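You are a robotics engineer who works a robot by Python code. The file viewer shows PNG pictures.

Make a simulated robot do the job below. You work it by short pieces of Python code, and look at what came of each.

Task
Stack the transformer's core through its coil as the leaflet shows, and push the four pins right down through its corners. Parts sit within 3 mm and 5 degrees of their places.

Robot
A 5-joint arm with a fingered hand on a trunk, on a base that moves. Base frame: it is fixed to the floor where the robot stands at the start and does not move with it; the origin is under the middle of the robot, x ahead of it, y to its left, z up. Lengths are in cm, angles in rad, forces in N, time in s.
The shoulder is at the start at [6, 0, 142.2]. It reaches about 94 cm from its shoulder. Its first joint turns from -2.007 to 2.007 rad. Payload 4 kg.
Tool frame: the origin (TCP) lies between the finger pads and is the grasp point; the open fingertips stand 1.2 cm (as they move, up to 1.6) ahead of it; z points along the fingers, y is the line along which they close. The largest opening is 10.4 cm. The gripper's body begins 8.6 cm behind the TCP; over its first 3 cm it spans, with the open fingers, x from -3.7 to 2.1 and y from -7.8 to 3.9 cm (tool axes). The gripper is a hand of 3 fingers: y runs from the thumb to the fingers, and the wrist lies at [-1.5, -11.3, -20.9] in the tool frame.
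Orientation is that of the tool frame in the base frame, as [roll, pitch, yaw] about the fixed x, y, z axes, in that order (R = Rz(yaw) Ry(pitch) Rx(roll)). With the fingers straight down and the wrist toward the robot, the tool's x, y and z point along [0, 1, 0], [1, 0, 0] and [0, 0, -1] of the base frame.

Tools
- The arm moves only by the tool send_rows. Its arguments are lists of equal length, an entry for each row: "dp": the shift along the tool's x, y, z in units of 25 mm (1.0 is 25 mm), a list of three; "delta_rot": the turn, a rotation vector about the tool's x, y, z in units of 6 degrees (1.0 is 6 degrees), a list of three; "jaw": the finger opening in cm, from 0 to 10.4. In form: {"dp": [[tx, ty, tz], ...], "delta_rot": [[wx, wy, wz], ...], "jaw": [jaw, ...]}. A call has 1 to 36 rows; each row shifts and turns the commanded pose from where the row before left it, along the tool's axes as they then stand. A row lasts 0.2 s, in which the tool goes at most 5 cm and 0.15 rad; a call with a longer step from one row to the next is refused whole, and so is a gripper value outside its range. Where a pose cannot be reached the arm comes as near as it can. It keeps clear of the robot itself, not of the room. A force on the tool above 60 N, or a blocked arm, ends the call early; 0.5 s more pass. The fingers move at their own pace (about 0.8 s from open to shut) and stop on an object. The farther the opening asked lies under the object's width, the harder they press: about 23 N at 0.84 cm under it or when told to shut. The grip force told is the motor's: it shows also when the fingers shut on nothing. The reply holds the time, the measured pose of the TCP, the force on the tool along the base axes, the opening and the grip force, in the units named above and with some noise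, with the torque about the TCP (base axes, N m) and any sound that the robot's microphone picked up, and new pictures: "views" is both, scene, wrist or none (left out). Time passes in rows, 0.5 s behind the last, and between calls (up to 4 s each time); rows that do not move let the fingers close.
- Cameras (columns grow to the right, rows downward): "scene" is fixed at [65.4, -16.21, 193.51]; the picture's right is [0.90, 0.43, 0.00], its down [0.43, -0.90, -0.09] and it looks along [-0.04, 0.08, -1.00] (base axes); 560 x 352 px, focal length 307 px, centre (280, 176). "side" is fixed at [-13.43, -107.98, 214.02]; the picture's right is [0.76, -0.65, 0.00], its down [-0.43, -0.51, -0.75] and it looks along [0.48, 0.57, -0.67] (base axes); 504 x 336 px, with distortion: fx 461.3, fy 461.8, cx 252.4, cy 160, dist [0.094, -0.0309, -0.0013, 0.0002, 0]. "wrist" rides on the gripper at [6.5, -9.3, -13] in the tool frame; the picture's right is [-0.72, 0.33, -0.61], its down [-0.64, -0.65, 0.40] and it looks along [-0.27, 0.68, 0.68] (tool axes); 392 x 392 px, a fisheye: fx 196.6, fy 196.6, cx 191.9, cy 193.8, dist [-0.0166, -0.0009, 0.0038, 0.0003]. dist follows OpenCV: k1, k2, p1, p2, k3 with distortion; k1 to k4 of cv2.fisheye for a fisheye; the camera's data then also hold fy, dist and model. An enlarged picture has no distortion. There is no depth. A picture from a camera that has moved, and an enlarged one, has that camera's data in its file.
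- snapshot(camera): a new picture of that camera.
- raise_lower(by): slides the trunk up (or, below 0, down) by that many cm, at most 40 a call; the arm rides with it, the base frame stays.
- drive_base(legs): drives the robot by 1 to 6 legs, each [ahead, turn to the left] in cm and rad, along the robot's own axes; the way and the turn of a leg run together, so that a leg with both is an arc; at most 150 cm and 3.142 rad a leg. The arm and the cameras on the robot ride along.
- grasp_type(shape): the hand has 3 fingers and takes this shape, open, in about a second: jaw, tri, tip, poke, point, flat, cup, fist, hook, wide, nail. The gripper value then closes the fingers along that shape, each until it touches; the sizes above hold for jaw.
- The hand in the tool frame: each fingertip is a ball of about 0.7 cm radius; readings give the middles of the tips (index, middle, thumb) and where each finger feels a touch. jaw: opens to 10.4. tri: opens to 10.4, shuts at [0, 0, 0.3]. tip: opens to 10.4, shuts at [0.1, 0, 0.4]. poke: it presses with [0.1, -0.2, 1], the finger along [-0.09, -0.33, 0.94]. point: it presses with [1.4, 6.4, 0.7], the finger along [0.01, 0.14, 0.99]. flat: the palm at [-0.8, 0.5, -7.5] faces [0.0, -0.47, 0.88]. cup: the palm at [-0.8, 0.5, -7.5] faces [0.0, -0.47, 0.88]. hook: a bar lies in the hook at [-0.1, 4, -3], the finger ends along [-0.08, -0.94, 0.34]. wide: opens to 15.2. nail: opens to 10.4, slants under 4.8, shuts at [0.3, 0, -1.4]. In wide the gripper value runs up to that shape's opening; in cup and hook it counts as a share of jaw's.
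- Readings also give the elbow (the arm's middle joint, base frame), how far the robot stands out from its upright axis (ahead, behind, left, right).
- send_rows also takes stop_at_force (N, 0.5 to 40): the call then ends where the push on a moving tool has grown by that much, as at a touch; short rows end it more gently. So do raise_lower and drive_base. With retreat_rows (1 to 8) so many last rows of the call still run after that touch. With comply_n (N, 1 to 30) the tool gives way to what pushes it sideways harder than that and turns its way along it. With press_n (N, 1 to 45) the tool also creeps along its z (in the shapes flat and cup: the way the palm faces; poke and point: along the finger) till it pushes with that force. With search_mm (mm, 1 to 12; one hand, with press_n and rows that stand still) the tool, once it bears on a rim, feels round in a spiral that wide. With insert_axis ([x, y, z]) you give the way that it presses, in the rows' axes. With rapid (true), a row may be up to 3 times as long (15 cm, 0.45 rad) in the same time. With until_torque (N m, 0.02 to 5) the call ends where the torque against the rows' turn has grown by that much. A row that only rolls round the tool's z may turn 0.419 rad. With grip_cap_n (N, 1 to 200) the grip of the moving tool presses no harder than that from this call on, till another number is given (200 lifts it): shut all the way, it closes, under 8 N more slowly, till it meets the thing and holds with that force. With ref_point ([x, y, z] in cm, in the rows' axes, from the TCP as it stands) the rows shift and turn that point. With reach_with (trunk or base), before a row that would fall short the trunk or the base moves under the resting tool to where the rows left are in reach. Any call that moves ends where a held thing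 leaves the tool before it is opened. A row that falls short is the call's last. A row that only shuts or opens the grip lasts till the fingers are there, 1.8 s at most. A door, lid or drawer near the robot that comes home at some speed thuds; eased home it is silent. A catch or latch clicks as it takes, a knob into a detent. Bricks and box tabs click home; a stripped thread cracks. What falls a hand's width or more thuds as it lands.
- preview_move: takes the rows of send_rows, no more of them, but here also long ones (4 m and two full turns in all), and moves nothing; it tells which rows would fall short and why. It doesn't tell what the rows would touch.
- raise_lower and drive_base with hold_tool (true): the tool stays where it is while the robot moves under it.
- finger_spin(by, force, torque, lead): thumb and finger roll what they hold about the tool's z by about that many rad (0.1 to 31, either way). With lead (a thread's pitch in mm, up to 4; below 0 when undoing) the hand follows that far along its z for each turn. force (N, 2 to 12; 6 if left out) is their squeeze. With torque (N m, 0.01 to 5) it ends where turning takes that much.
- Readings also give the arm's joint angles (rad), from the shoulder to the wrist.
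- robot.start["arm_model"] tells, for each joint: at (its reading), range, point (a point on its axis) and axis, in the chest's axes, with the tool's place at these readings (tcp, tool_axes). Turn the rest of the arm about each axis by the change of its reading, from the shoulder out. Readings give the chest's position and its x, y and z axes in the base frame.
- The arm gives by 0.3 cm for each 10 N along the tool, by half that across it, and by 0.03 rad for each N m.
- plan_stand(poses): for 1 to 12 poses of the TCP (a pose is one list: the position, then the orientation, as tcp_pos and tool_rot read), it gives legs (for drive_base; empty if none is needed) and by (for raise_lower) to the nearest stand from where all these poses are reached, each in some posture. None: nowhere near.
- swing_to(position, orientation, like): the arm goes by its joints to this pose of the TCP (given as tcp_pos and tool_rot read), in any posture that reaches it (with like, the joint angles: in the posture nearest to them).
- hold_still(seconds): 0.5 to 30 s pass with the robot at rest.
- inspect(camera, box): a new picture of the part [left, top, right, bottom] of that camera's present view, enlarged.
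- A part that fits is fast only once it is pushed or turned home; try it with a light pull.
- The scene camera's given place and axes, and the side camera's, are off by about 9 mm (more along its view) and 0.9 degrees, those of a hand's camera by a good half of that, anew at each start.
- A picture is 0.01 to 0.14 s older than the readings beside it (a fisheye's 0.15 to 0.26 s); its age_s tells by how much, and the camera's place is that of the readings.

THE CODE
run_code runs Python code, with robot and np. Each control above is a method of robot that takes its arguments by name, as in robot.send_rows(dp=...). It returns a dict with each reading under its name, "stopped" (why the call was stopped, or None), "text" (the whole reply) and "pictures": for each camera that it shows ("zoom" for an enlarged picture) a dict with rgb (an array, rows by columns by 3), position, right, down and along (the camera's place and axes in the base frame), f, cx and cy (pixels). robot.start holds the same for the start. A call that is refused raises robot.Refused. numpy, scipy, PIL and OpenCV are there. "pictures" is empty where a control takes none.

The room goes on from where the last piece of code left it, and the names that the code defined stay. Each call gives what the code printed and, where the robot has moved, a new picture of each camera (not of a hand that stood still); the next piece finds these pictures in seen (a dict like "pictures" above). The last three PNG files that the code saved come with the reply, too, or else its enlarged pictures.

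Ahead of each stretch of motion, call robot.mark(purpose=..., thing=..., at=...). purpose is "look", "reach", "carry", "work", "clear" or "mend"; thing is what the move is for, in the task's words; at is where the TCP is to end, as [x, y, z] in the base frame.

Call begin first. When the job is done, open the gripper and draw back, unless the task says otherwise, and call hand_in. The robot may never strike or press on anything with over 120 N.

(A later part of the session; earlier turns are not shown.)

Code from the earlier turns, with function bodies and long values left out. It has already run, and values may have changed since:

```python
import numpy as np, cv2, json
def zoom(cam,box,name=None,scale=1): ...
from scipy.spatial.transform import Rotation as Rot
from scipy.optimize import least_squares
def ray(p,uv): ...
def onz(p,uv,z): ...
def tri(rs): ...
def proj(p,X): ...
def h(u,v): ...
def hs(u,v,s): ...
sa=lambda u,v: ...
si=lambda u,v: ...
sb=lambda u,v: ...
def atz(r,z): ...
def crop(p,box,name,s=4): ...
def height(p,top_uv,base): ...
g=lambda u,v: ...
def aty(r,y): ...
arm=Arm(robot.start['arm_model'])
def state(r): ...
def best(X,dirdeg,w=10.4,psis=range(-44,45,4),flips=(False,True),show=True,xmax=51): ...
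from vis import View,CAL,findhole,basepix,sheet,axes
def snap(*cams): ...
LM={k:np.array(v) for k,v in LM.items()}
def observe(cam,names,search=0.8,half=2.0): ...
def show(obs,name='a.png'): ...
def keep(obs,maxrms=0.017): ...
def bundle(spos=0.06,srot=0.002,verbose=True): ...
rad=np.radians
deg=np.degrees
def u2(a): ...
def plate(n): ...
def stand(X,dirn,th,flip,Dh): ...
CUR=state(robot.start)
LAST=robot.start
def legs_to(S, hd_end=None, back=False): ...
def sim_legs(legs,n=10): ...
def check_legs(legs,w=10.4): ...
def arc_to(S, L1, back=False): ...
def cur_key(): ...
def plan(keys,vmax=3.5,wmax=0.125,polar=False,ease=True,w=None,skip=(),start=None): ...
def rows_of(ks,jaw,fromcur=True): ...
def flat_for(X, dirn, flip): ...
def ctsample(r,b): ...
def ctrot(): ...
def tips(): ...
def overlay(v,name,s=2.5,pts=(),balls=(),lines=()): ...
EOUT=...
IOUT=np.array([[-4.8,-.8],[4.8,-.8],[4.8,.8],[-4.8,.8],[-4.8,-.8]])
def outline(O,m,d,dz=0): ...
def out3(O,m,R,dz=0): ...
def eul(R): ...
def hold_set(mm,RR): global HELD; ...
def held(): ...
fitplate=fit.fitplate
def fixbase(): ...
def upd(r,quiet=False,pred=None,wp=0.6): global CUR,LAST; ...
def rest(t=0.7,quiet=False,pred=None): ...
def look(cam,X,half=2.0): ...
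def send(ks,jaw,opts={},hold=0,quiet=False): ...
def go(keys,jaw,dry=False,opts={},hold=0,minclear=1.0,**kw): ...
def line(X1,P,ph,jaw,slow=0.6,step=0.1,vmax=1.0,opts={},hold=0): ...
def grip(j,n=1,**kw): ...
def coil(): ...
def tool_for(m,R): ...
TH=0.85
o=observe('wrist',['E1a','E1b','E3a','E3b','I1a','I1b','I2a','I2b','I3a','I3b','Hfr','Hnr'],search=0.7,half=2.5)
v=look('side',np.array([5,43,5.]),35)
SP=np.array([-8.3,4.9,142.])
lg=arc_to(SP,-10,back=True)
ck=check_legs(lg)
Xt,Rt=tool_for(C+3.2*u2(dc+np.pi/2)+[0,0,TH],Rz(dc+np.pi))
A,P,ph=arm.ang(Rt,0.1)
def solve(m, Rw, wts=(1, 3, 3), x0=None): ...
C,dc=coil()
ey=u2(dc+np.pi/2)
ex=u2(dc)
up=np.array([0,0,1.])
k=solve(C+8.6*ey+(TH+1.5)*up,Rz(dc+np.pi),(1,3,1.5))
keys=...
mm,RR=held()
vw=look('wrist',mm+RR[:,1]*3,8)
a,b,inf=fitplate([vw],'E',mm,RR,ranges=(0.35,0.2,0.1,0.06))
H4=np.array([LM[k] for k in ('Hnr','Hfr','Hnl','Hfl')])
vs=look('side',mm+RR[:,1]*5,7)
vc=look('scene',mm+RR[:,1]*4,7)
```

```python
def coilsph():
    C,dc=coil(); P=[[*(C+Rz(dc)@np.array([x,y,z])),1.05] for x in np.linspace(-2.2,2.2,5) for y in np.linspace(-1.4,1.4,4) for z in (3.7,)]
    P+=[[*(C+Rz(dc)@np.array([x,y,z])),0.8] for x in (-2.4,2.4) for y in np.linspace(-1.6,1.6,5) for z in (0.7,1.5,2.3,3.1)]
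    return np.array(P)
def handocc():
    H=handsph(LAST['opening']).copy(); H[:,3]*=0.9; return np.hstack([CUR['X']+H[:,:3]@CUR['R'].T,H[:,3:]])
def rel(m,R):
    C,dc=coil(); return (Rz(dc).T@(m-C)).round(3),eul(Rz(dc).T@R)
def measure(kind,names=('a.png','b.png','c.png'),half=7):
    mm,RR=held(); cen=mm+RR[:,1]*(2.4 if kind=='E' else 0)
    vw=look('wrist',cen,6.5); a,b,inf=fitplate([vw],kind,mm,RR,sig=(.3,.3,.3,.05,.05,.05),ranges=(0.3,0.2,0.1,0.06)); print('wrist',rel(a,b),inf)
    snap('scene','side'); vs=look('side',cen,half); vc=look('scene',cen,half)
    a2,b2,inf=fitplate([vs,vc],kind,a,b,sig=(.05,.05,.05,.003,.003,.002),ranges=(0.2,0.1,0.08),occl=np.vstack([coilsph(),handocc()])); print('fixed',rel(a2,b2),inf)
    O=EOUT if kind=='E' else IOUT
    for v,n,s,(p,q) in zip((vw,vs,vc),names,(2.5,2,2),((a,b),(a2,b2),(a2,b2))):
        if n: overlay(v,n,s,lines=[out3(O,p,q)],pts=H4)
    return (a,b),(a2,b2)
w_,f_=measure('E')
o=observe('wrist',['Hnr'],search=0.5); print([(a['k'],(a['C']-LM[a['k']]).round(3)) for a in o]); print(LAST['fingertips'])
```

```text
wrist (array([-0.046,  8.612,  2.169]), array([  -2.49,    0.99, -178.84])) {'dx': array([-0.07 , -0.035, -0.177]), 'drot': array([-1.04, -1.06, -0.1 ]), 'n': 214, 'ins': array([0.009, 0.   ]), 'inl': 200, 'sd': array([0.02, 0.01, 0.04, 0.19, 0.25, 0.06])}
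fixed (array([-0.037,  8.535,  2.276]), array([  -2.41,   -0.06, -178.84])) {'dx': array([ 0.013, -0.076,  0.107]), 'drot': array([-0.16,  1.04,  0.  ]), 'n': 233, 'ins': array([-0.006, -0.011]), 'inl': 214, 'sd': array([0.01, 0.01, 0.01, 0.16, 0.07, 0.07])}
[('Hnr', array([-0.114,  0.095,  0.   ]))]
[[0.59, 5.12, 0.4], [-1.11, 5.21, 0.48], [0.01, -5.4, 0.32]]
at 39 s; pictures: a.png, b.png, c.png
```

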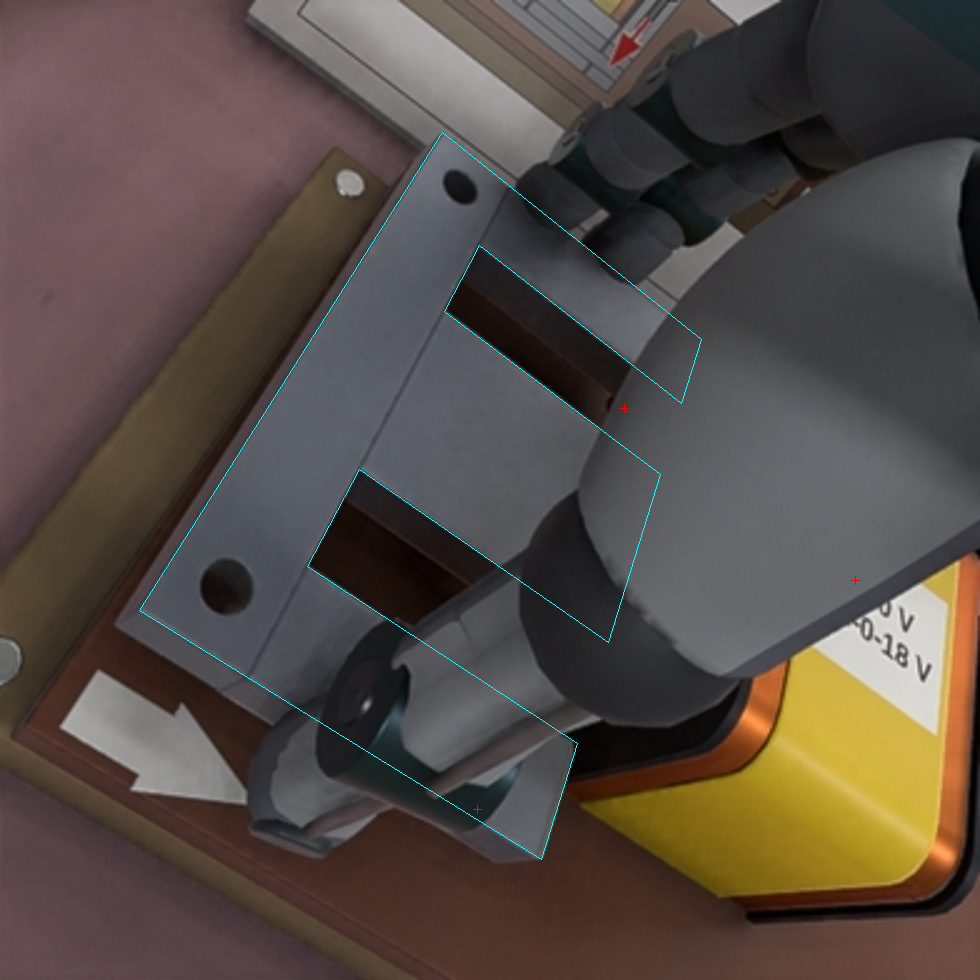

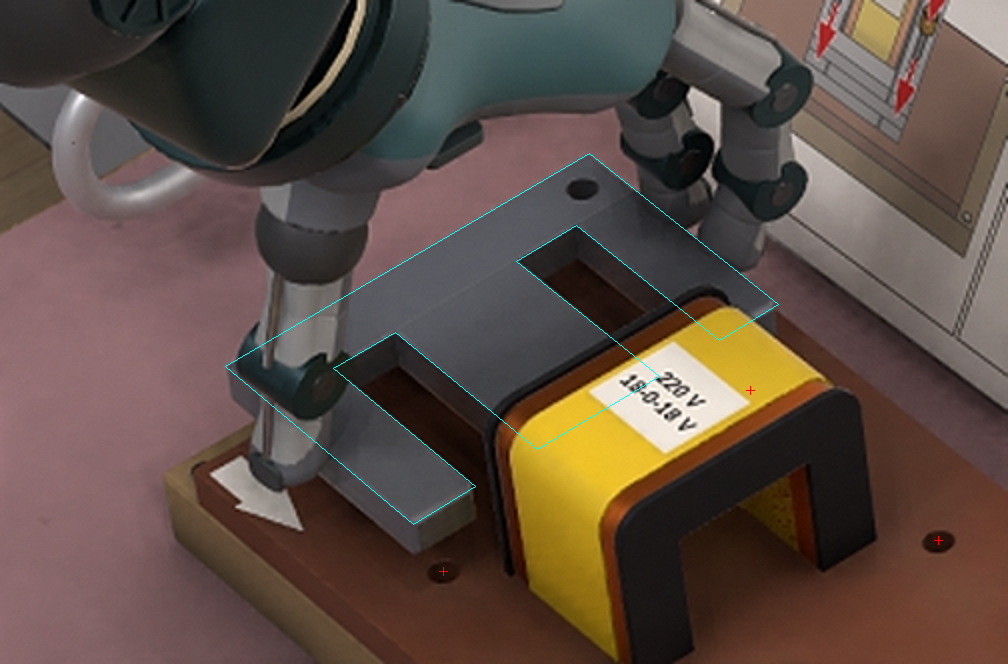

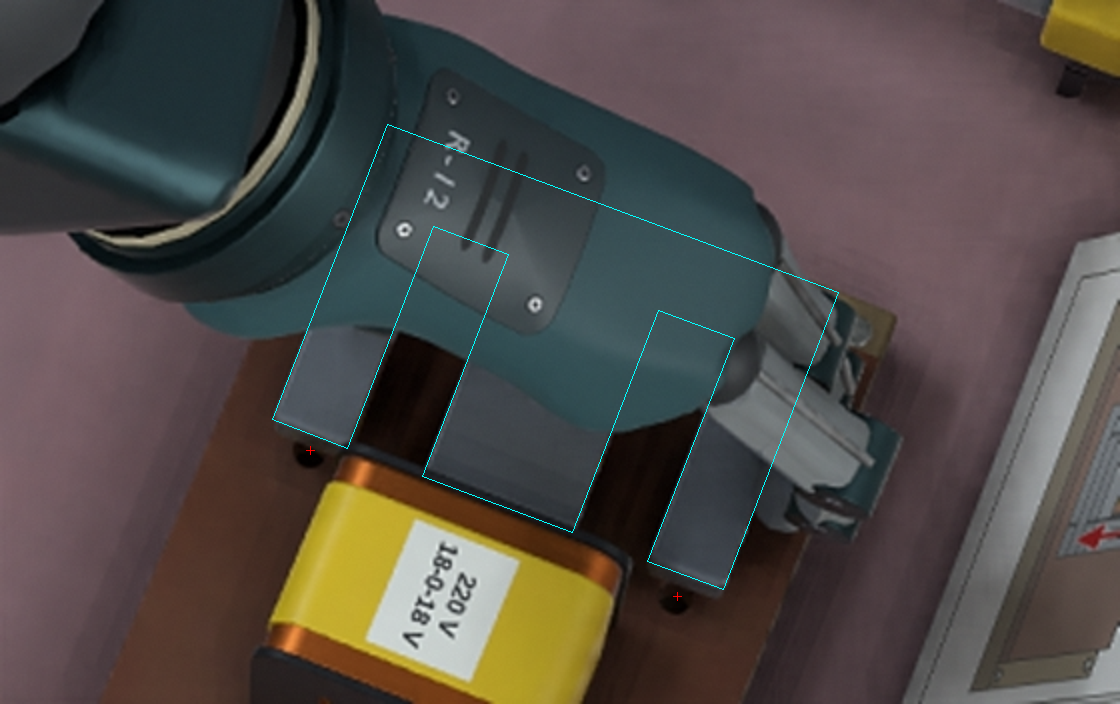

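```python
hold_set(*f_)
def epose(side,y,zb,wts=(1,3,2),xo=0.0):
    # side +1: spine on the arrow's side; y: distance of the hole line from the coil's middle; zb: height of the lowest point of the underside
    C,dc=coil(); ex,ey=u2(dc),u2(dc+np.pi/2); Rw=Rz(dc+(np.pi if side>0 else 0)); m=C+side*y*ey+(zb+TH)*up
    for i in range(2):
        k=solve(m,Rw,wts); Rp=k['R']@HELD[1]
        low=(np.c_[EOUT,np.zeros(len(EOUT))]@Rp.T)[:,2].min()
        le=(max(y-2.25,0.8)+5.6)/2 if y<7.85 else 5.6
        m=C+side*y*ey+(zb+TH-low)*up+(xo-le*(Rp[:,1]@ex))*ex
    return solve(m,Rw,wts)
def curk(): return dict(X=CUR['X'],R=CUR['R'])
seq=[(8.5,0.9),(8.4,0.5),(8.25,0.3)]+[(y,0.28) for y in list(np.arange(8.1,7.45,-0.15))+list(np.arange(7.2,3.7,-0.3))+[3.6,3.45,3.3]]
ks=[epose(1,y,z) for y,z in seq]; print([(k['err'].tolist()) for k in ks[::5]],ks[-1]['err'],len(ks),all(k['ok'] for k in ks))
robot.mark(purpose='carry',thing='E plate for layer 1',at=ks[-1]['X'].tolist())
send([curk()]+ks,8.5,opts=dict(stop_at_force=4)); rest()
w_,f_=measure('E')
```

```text
[[-2.84, -0.06, 0.52], [-2.44, -0.05, 0.45], [-1.77, -0.03, 0.32], [-0.92, -0.01, 0.17], [-0.07, -0.0, 0.01]] [ 0.1   0.   -0.02] 23 True
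t 41.3 X [54.4  20.86 85.12] A,P,ph [12.61 52.94 11.63] F [2.3, -0.2, 4.1] open 8.86 grip 18.9 S [ -7.8   4.7 142.1] hd -43.9 stop stopped in row 9: the force on the tool changed by as much as was asked; the commanded pose now lies on the row's line, as far along as the tool got
    {'touch': [[0.52, 4.44, 0.54], [-1.13, 4.48, 0.54], [-0.57, -4.96, 1.13]]}
   miss [-0.23  4.43  0.51] [2.38 0.58 0.48]
t 42.0 X [54.38 20.86 85.12] A,P,ph [12.63 52.93 11.65] F [4.2, -0.7, 5.3] open 8.86 grip 10.1 S [ -7.8   4.7 142.1] hd -43.9 stop None
    {'mean force': [3.03, 0.05, 4.32], 'touch': [[0.63, 4.47, 0.43], [-1.18, 4.41, 0.46], [-0.29, -4.91, 1.12]]}
wrist (array([0.011, 7.914, 1.518]), array([   0.19,    1.88, -179.04])) {'dx': array([ 0.03 ,  0.167, -0.201]), 'drot': array([-2.34, -2.47,  0.45]), 'n': 107, 'ins': array([ 0.025, -0.027]), 'inl': 92, 'sd': array([0.04, 0.01, 0.08, 0.28, 0.48, 0.07])}
fixed (array([-0.239,  7.42 ,  2.097]), array([   0.21,    1.81, -178.29])) {'dx': array([-0.222, -0.507,  0.578]), 'drot': array([-0.03,  0.06,  0.75]), 'n': 56, 'ins': array([-0.   , -0.015]), 'inl': 41, 'sd': array([0.02, 0.03, 0.02, 0.17, 0.13, 0.22])}
at 42 s; pictures: scene, wrist, side, a.png, b.png, c.png
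```

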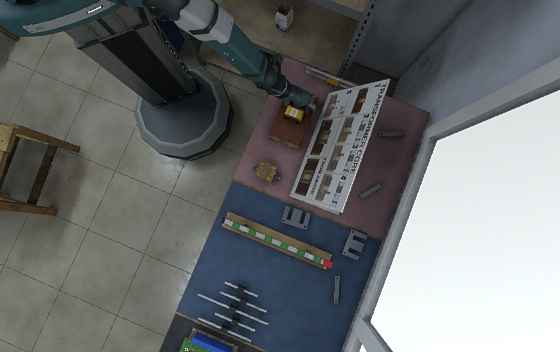

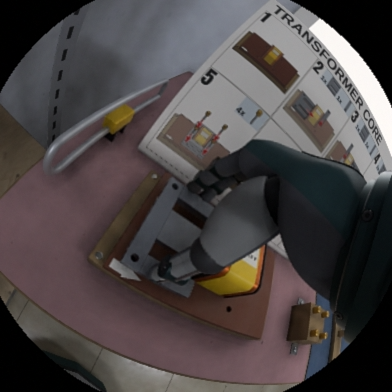

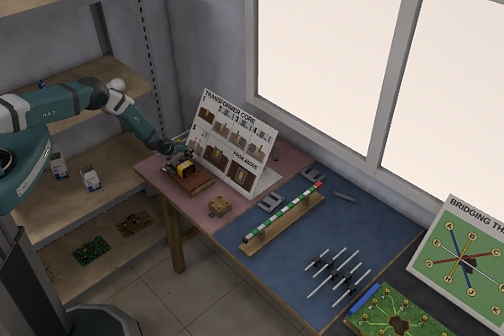

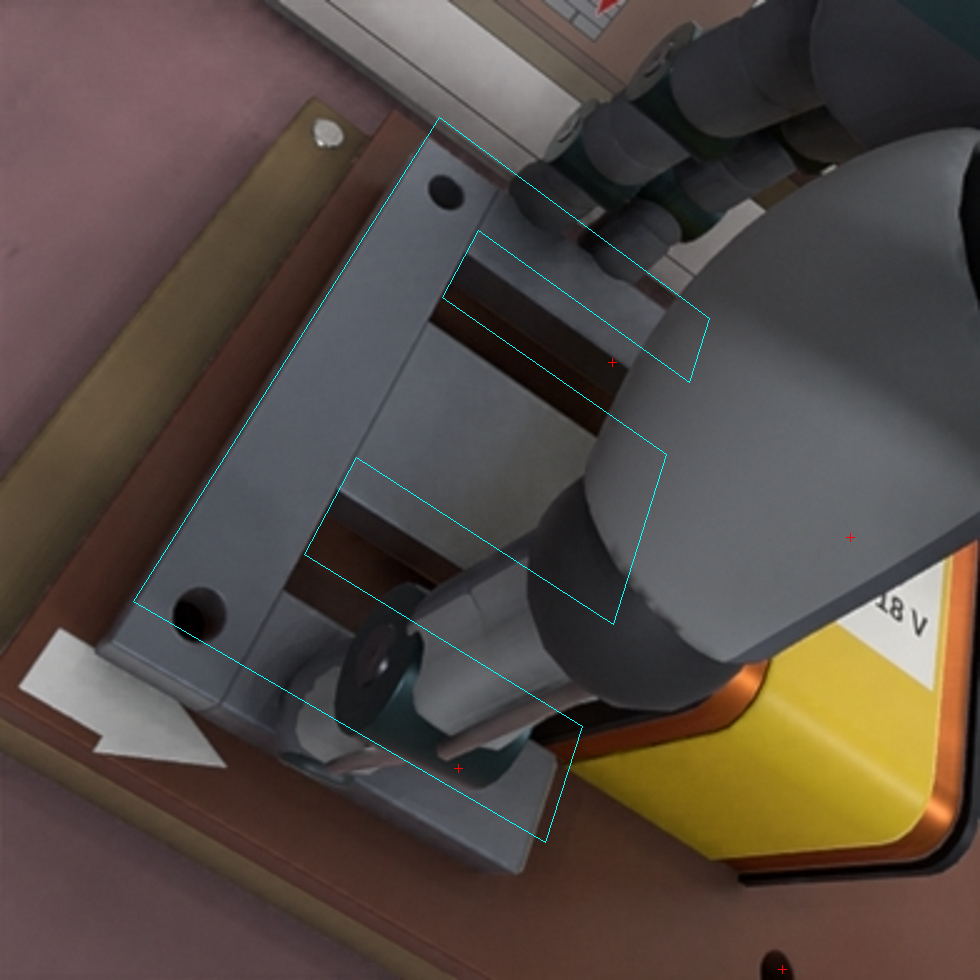

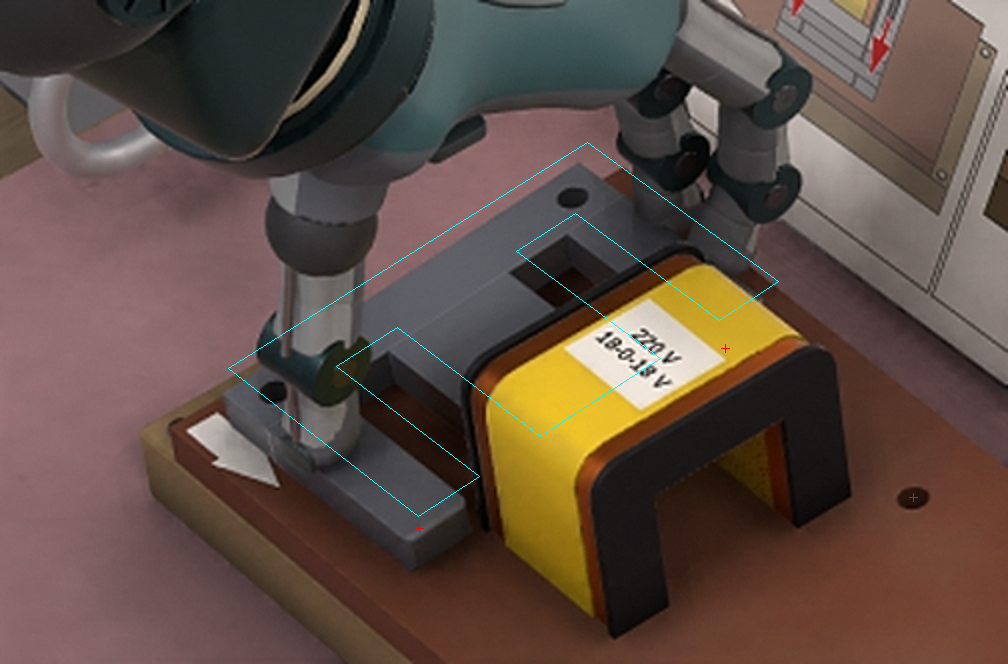

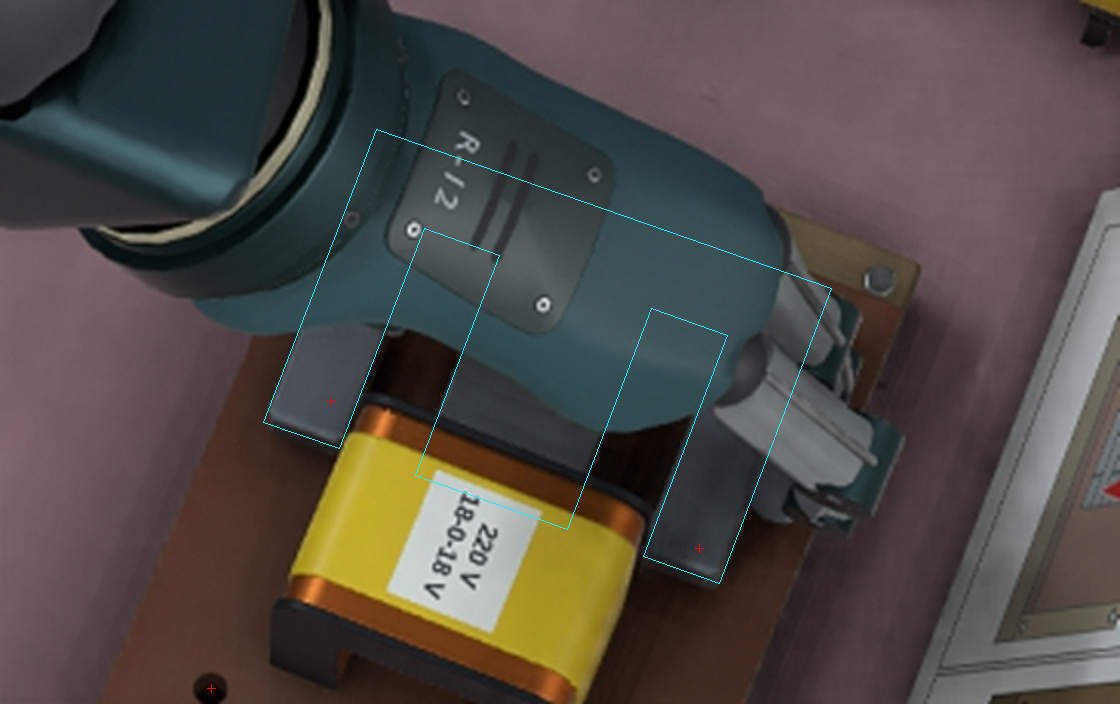

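```python
def findplate(kind,m,R,cams=('wrist','side','scene'),search=0.9,names=('a.png','b.png','c.png')):
    snap('scene','side'); Hs=[]
    for sx in (-4,4):
        X=m+R[:,0]*sx; rs=[]
        for c in cams:
            v=look(c,X,2.5); f=findhole(v,X,search=search) if v else None
            if f and f['rms']<0.015 and f['con']>0.25: rs.append((c,v.ray(f['uv']),f['C']))
        print(sx,[(c,rel(Cc,np.eye(3))[0]) for c,_,Cc in rs], (rel(tri([r[1] for r in rs])[0],np.eye(3))[0],np.round(tri([r[1] for r in rs])[1],3)) if len(rs)>1 else '')
        Hs.append(rs)
    return Hs
C,dc=coil(); m0=C+7.5*ey+TH*up; R0=Rz(dc+np.pi)
Hs=findplate('E',m0,R0)
vw=look('wrist',m0-2.4*ey,6.5); a,b,inf=fitplate([vw],'E',m0,R0,sig=(.3,.3,.3,.05,.05,.05),ranges=(0.4,0.3,0.2,0.1,0.06),occl=handocc()); print('wrist',rel(a,b),inf)
vs=look('side',m0-2.4*ey,6); vc=look('scene',m0-2.4*ey,6)
a2,b2,inf=fitplate([vs,vc],'E',a,b,sig=(.05,.05,.05,.003,.003,.002),ranges=(0.2,0.1,0.08),occl=np.vstack([coilsph(),handocc()])); print('fixed',rel(a2,b2),inf)
overlay(vw,'a.png',lines=[out3(EOUT,a,b)],balls=tips()); overlay(vs,'b.png',2,lines=[out3(EOUT,a2,b2),out3(EOUT,a2,b2,-TH)],balls=tips()); print(LAST['fingertips'],[rel(t,np.eye(3))[0] for t in tips()])
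```

```text
-4 [('wrist', array([4.18 , 7.872, 0.85 ])), ('side', array([4.062, 8.492, 0.85 ]))] (array([3.718, 7.954, 1.383]), array([0.019, 0.019]))
4 [('wrist', array([-4.36,  7.77,  0.85]))] 
wrist (array([-0.  ,  7.5 ,  0.85]), array([  0.,   0., 180.])) {'dx': array([0., 0., 0.]), 'drot': array([0., 0., 0.]), 'n': 0, 'ins': array([0., 0.]), 'inl': 0, 'sd': array([0.3 , 0.3 , 0.3 , 2.86, 2.86, 2.86])}
fixed (array([-0.075,  7.316,  0.915]), array([  4.55,   3.13, 178.63])) {'dx': array([-0.065, -0.187,  0.065]), 'drot': array([-4.41, -3.33, -1.49]), 'n': 139, 'ins': array([-0.006, -0.047]), 'inl': 102, 'sd': array([0.02, 0.03, 0.03, 0.41, 0.13, 0.19])}
[[0.63, 4.93, 0.46], [-1.13, 5.04, 0.45], [0.02, -4.56, 0.44]] [array([4.873, 6.307, 1.701]), array([4.987, 4.559, 1.496]), array([-4.615,  5.668,  1.729])]
at 42 s; pictures: a.png, b.png
```

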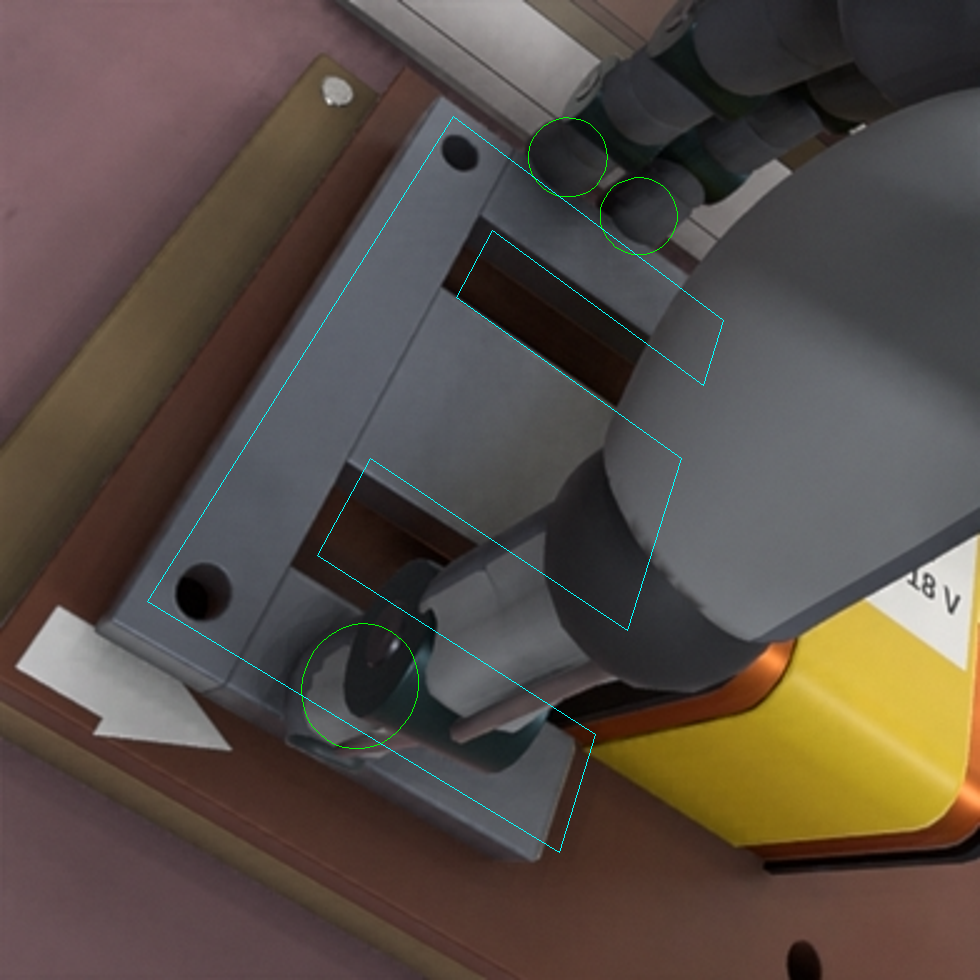

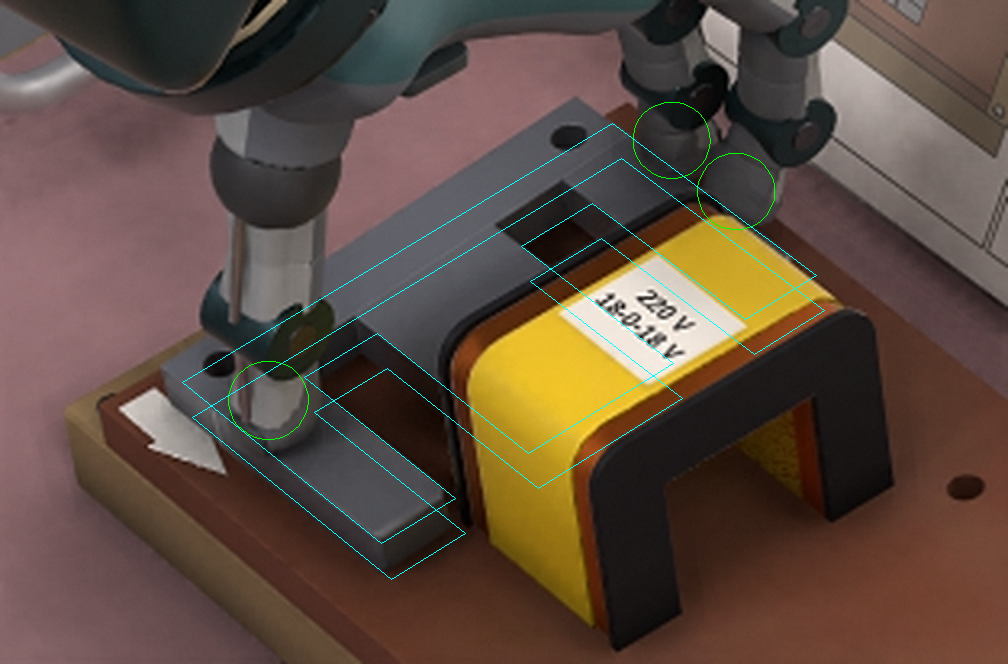

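```python
X0,P0,ph0=cur_key()
robot.mark(purpose='mend',thing='E plate for layer 1',at=(X0-0.25*ex).tolist())
ks=[curk()]+[arm.ik(X0-0.25*ex*t,P0,ph0,CUR['S'],CUR['hd']) for t in (0,0.3,0.7,1,1)]
send(ks,[9.3,9.7,10.1,10.4,10.4]); rest()
m0=C+7.9*ey-0.25*ex+TH*up
Hs=findplate('E',m0,R0)
def onbase(kind,m0,R0,ranges=(0.3,0.2,0.1,0.06),names=('a.png','b.png','c.png'),sig=(.3,.3,.02,.001,.001,.05),half=6):
    snap('scene','side'); cen=m0+R0[:,1]*(2.4 if kind=='E' else 0); vs=look('side',cen,half); vc=look('scene',cen,half); O=EOUT if kind=='E' else IOUT
    a,b,inf=fitplate([vs,vc],kind,m0,R0,sig=sig,ranges=ranges,occl=np.vstack([coilsph(),handocc()])); print('fixed',rel(a,b),inf)
    vw=look('wrist',cen,half+0.5)
    for v,n,s in zip((vw,vs,vc),names,(2.5,2,2)):
        if n and v: overlay(v,n,s,lines=[out3(O,a,b)],balls=tips())
    return a,b
a,b=onbase('E',m0,R0)
```

```text
t 44.6 X [54.1  20.82 85.06] A,P,ph [12.65 52.88 11.63] F [0.5, 0.5, 0.7] open 10.26 grip 0.2 S [ -7.8   4.7 142.1] hd -43.9 stop None
   miss [-0.13 -0.13 -0.25] [-0.   -0.05 -0.02]
t 45.3 X [54.06 20.77 84.98] A,P,ph [12.59 52.81 11.6 ] F [0.1, 0.1, 0.7] open 10.2 grip 0.2 S [ -7.8   4.7 142.1] hd -43.9 stop None
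    {'mean force': [0.07, 0.05, -0.08]}
-4 [('wrist', array([3.954, 8.023, 0.85 ])), ('side', array([3.795, 8.065, 0.85 ]))] (array([3.804, 8.028, 0.934]), array([0.053, 0.053]))
4 [('wrist', array([-4.249,  7.916,  0.85 ]))] 
fixed (array([-0.249,  7.962,  0.964]), array([  -0.03,   -0.33, -179.74])) {'dx': array([-0.002,  0.062,  0.114]), 'drot': array([0.01, 0.33, 0.26]), 'n': 186, 'ins': array([-0.012, -0.011]), 'inl': 181, 'sd': array([0.01, 0.01, 0.01, 0.06, 0.07, 0.07])}
at 45 s; pictures: scene, wrist, side, a.png, b.png, c.png
```

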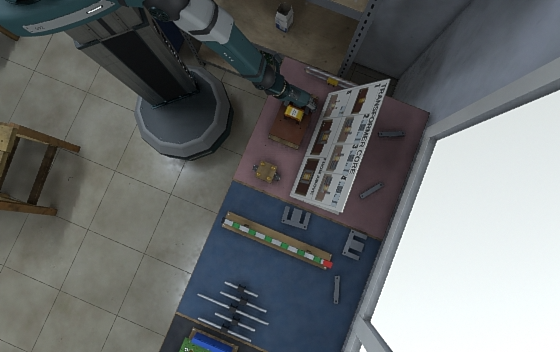

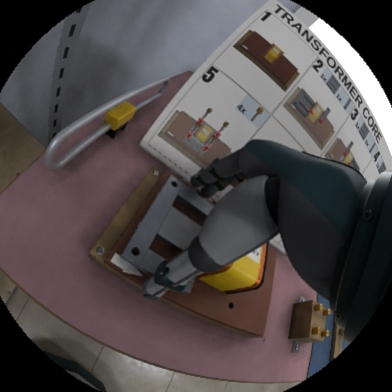

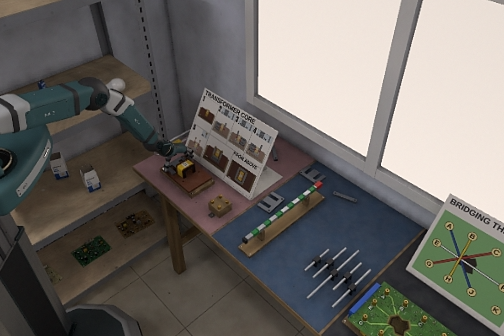

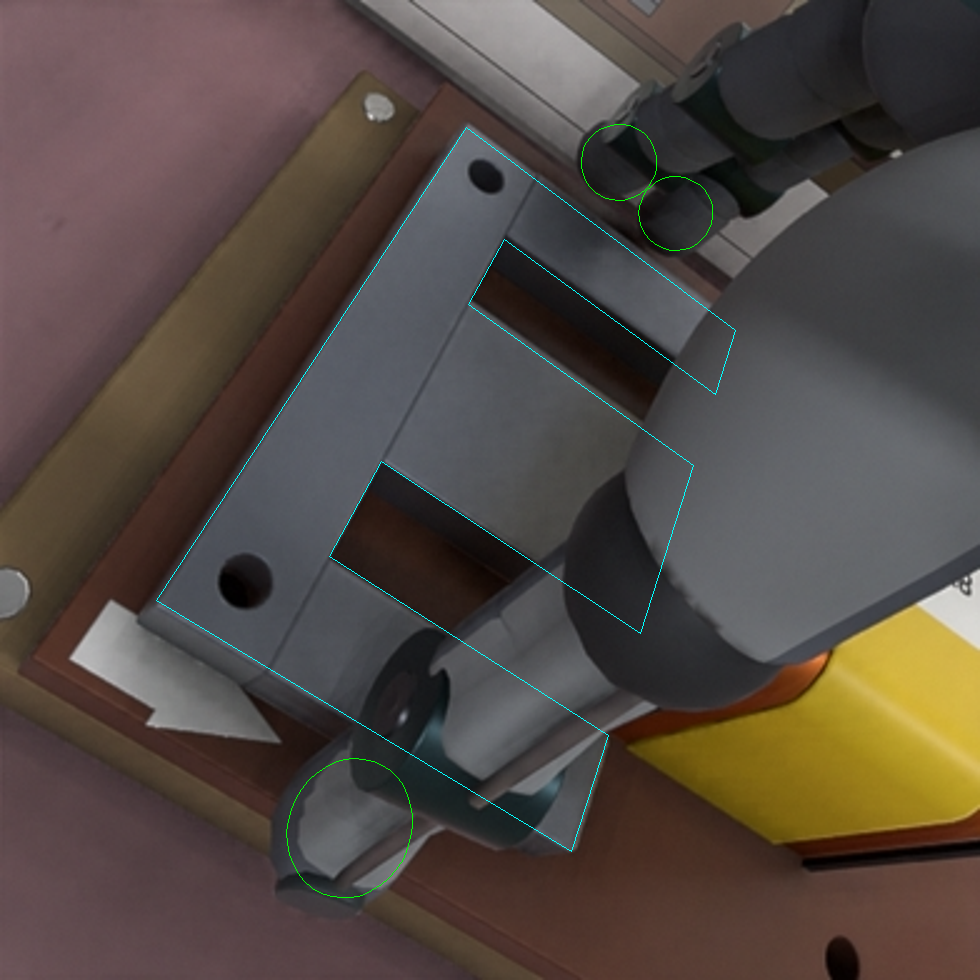

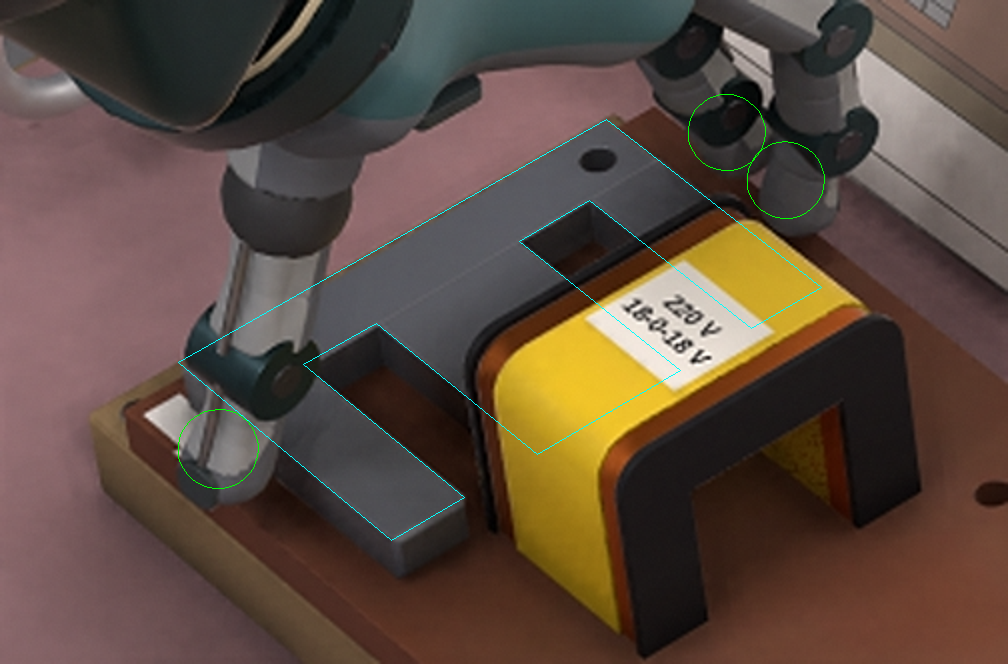

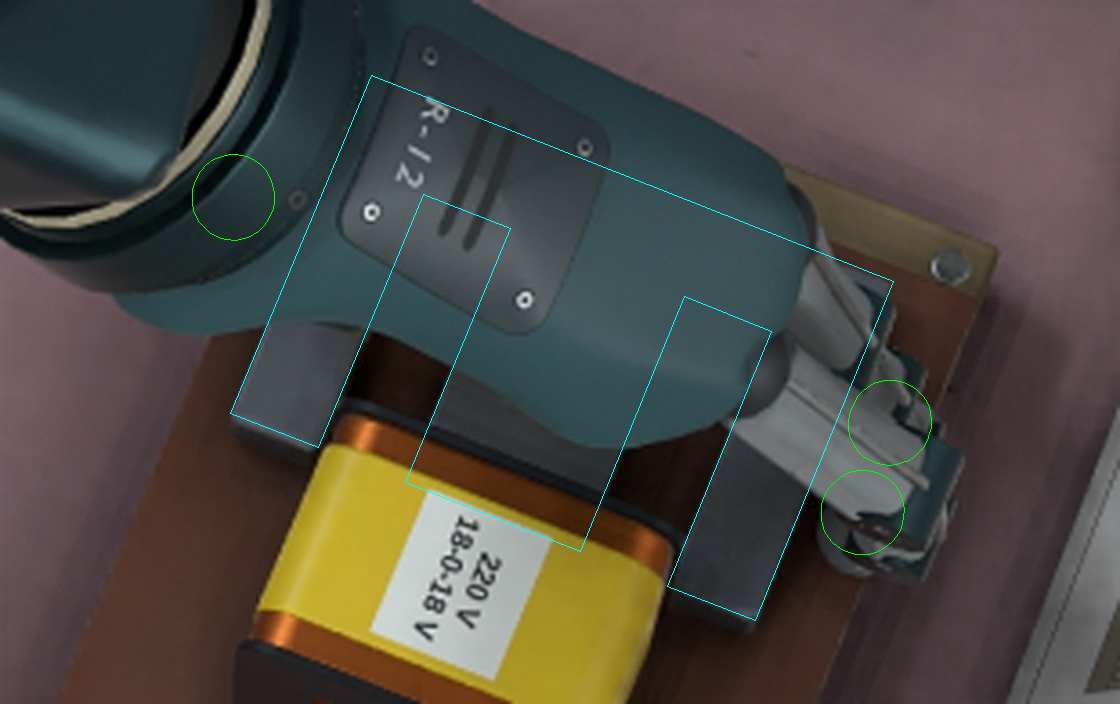

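```python
upd(LAST)
vs=look('side',a+b@np.array([4.8,5.5,0]),1.5); overlay(vs,'c.png',2,lines=[out3(EOUT,a,b),out3(EOUT,a,b,-0.9)])
X0,P0,ph0=cur_key(); G=a+b[:,1]*2.13; G[2]=84.15
robot.mark(purpose='mend',thing='E plate for layer 1',at=G.tolist())
line(G,rad(51.1),ph0-rad(0.3),10.4,slow=0.5,opts=dict(stop_at_force=4)); rest(0.5)
print([rel(t,np.eye(3))[0] for t in tips()])
snap('side'); vs=look('side',a+b[:,1]*2.4,6); overlay(vs,'b.png',2,lines=[out3(EOUT,a,b)],balls=tips())
```

```text
t 45.3 X [54.01 20.71 84.86] A,P,ph [12.51 52.7  11.55] F [0.1, 0.1, 0.7] open 10.2 grip 0.2 S [ -7.8   4.7 142.1] hd -43.9 stop None
    {'mean force': [0.07, 0.05, -0.08]}
t 46.9 X [54.19 21.07 84.16] A,P,ph [12.87 51.07 11.27] F [-0.3, 0.2, 0.4] open 10.2 grip 0.1 S [ -7.8   4.7 142.1] hd -43.9 stop None
    {'touch': [None, [-1.18, 5.85, 1.16], [-0.16, -6.0, 0.93]]}
   miss [0.05 0.01 0.04] [ 0.02 -0.03 -0.03]
t 47.4 X [54.19 21.07 84.16] A,P,ph [12.86 51.02 11.31] F [0.2, 0.0, 0.6] open 10.26 grip 0.0 S [ -7.8   4.7 142.1] hd -43.9 stop None
    {'mean force': [0.27, 0.16, 1.19], 'touch': [None, [-1.18, 5.9, 1.15], [-0.18, -5.99, 0.92]]}
[array([5.571, 6.513, 1.099]), array([5.735, 4.987, 0.831]), array([-6.159,  5.807,  0.829])]
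at 47 s; pictures: scene, wrist, side, c.png, b.png
```

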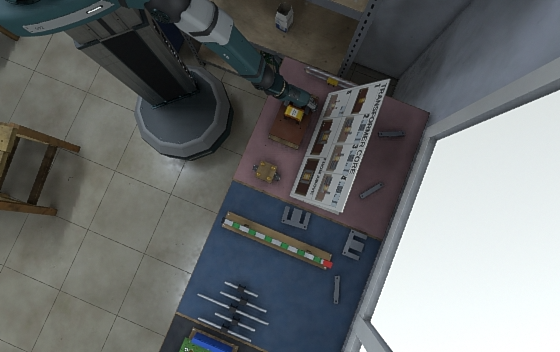

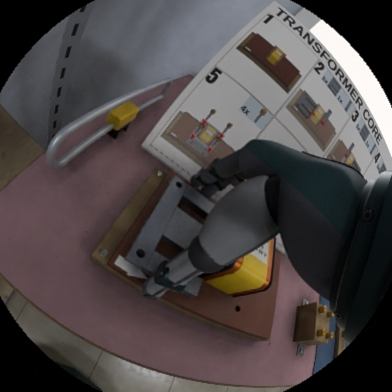

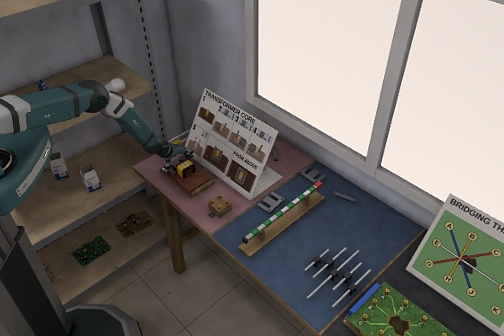

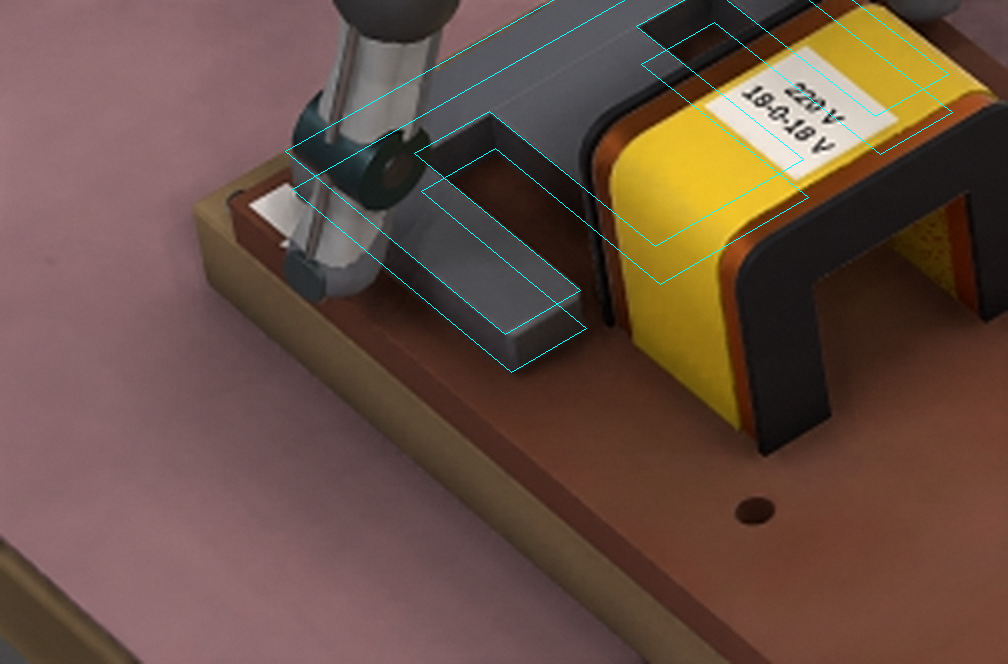

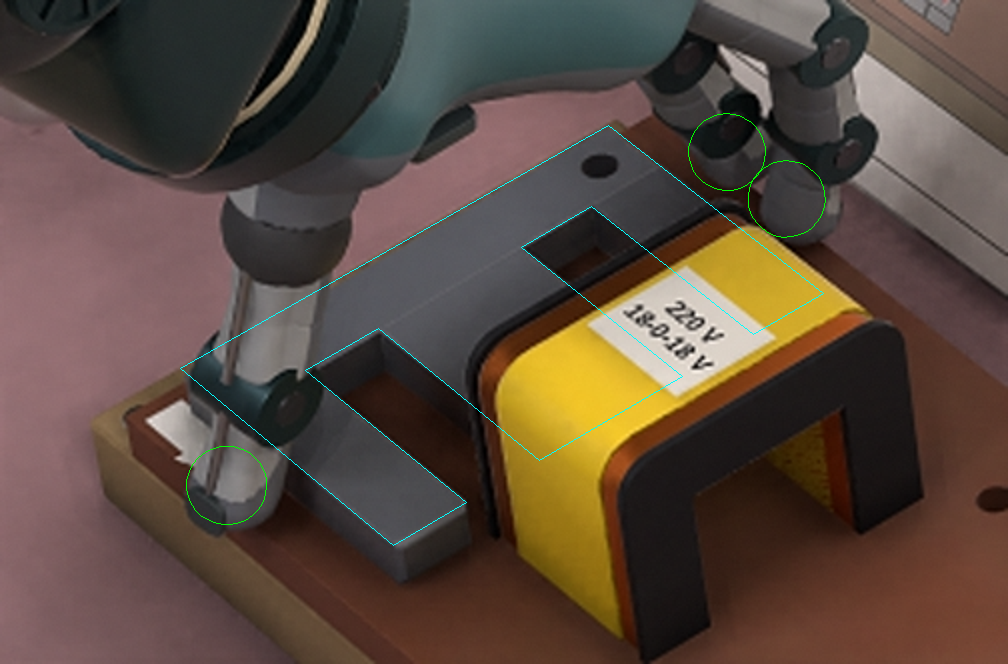

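```python
TH=0.9
grip(8.5,2,grip_cap_n=10); rest(0.5); print(LAST['fingertips'],[rel(t,np.eye(3))[0] for t in tips()])
a,b=onbase('E',a,b,ranges=(0.25,0.15,0.08))
```

```text
t 48.3 X [54.2  21.06 84.2 ] A,P,ph [12.87 51.03 11.34] F [1.1, -0.1, 2.9] open 9.58 grip 9.8 S [ -7.8   4.7 142.1] hd -43.9 stop None
    {'mean force': [0.7, -0.14, 1.33], 'touch': [[0.6, 4.8, 0.29], [-1.14, 6.02, 1.13], [0.05, -4.91, 0.16]]}
t 48.8 X [54.18 21.07 84.2 ] A,P,ph [12.88 51.03 11.36] F [2.3, 0.4, 2.6] open 9.5 grip 10.3 S [ -7.8   4.7 142.1] hd -43.9 stop None
    {'mean force': [2.2, -0.19, 2.3], 'touch': [[0.53, 4.77, 0.31], [-1.25, 5.94, 1.21], [-0.01, -5.0, 0.25]]}
[[0.64, 5.35, 0.32], [-1.07, 5.72, 0.42], [-0.03, -5.34, 0.36]] [array([5.115, 6.575, 1.106]), array([5.512, 4.895, 0.804]), array([-5.561,  5.792,  0.722])]
fixed (array([-0.249,  7.392,  1.525]), array([  -1.48,   -0.78, -179.1 ])) {'dx': array([ 0.031, -0.569,  0.561]), 'drot': array([1.41, 0.54, 0.63]), 'n': 150, 'ins': array([-0.012, -0.016]), 'inl': 138, 'sd': array([0.01, 0.03, 0.02, 0.32, 0.11, 0.13])}
at 49 s; pictures: scene, wrist, side, a.png, b.png, c.png
```

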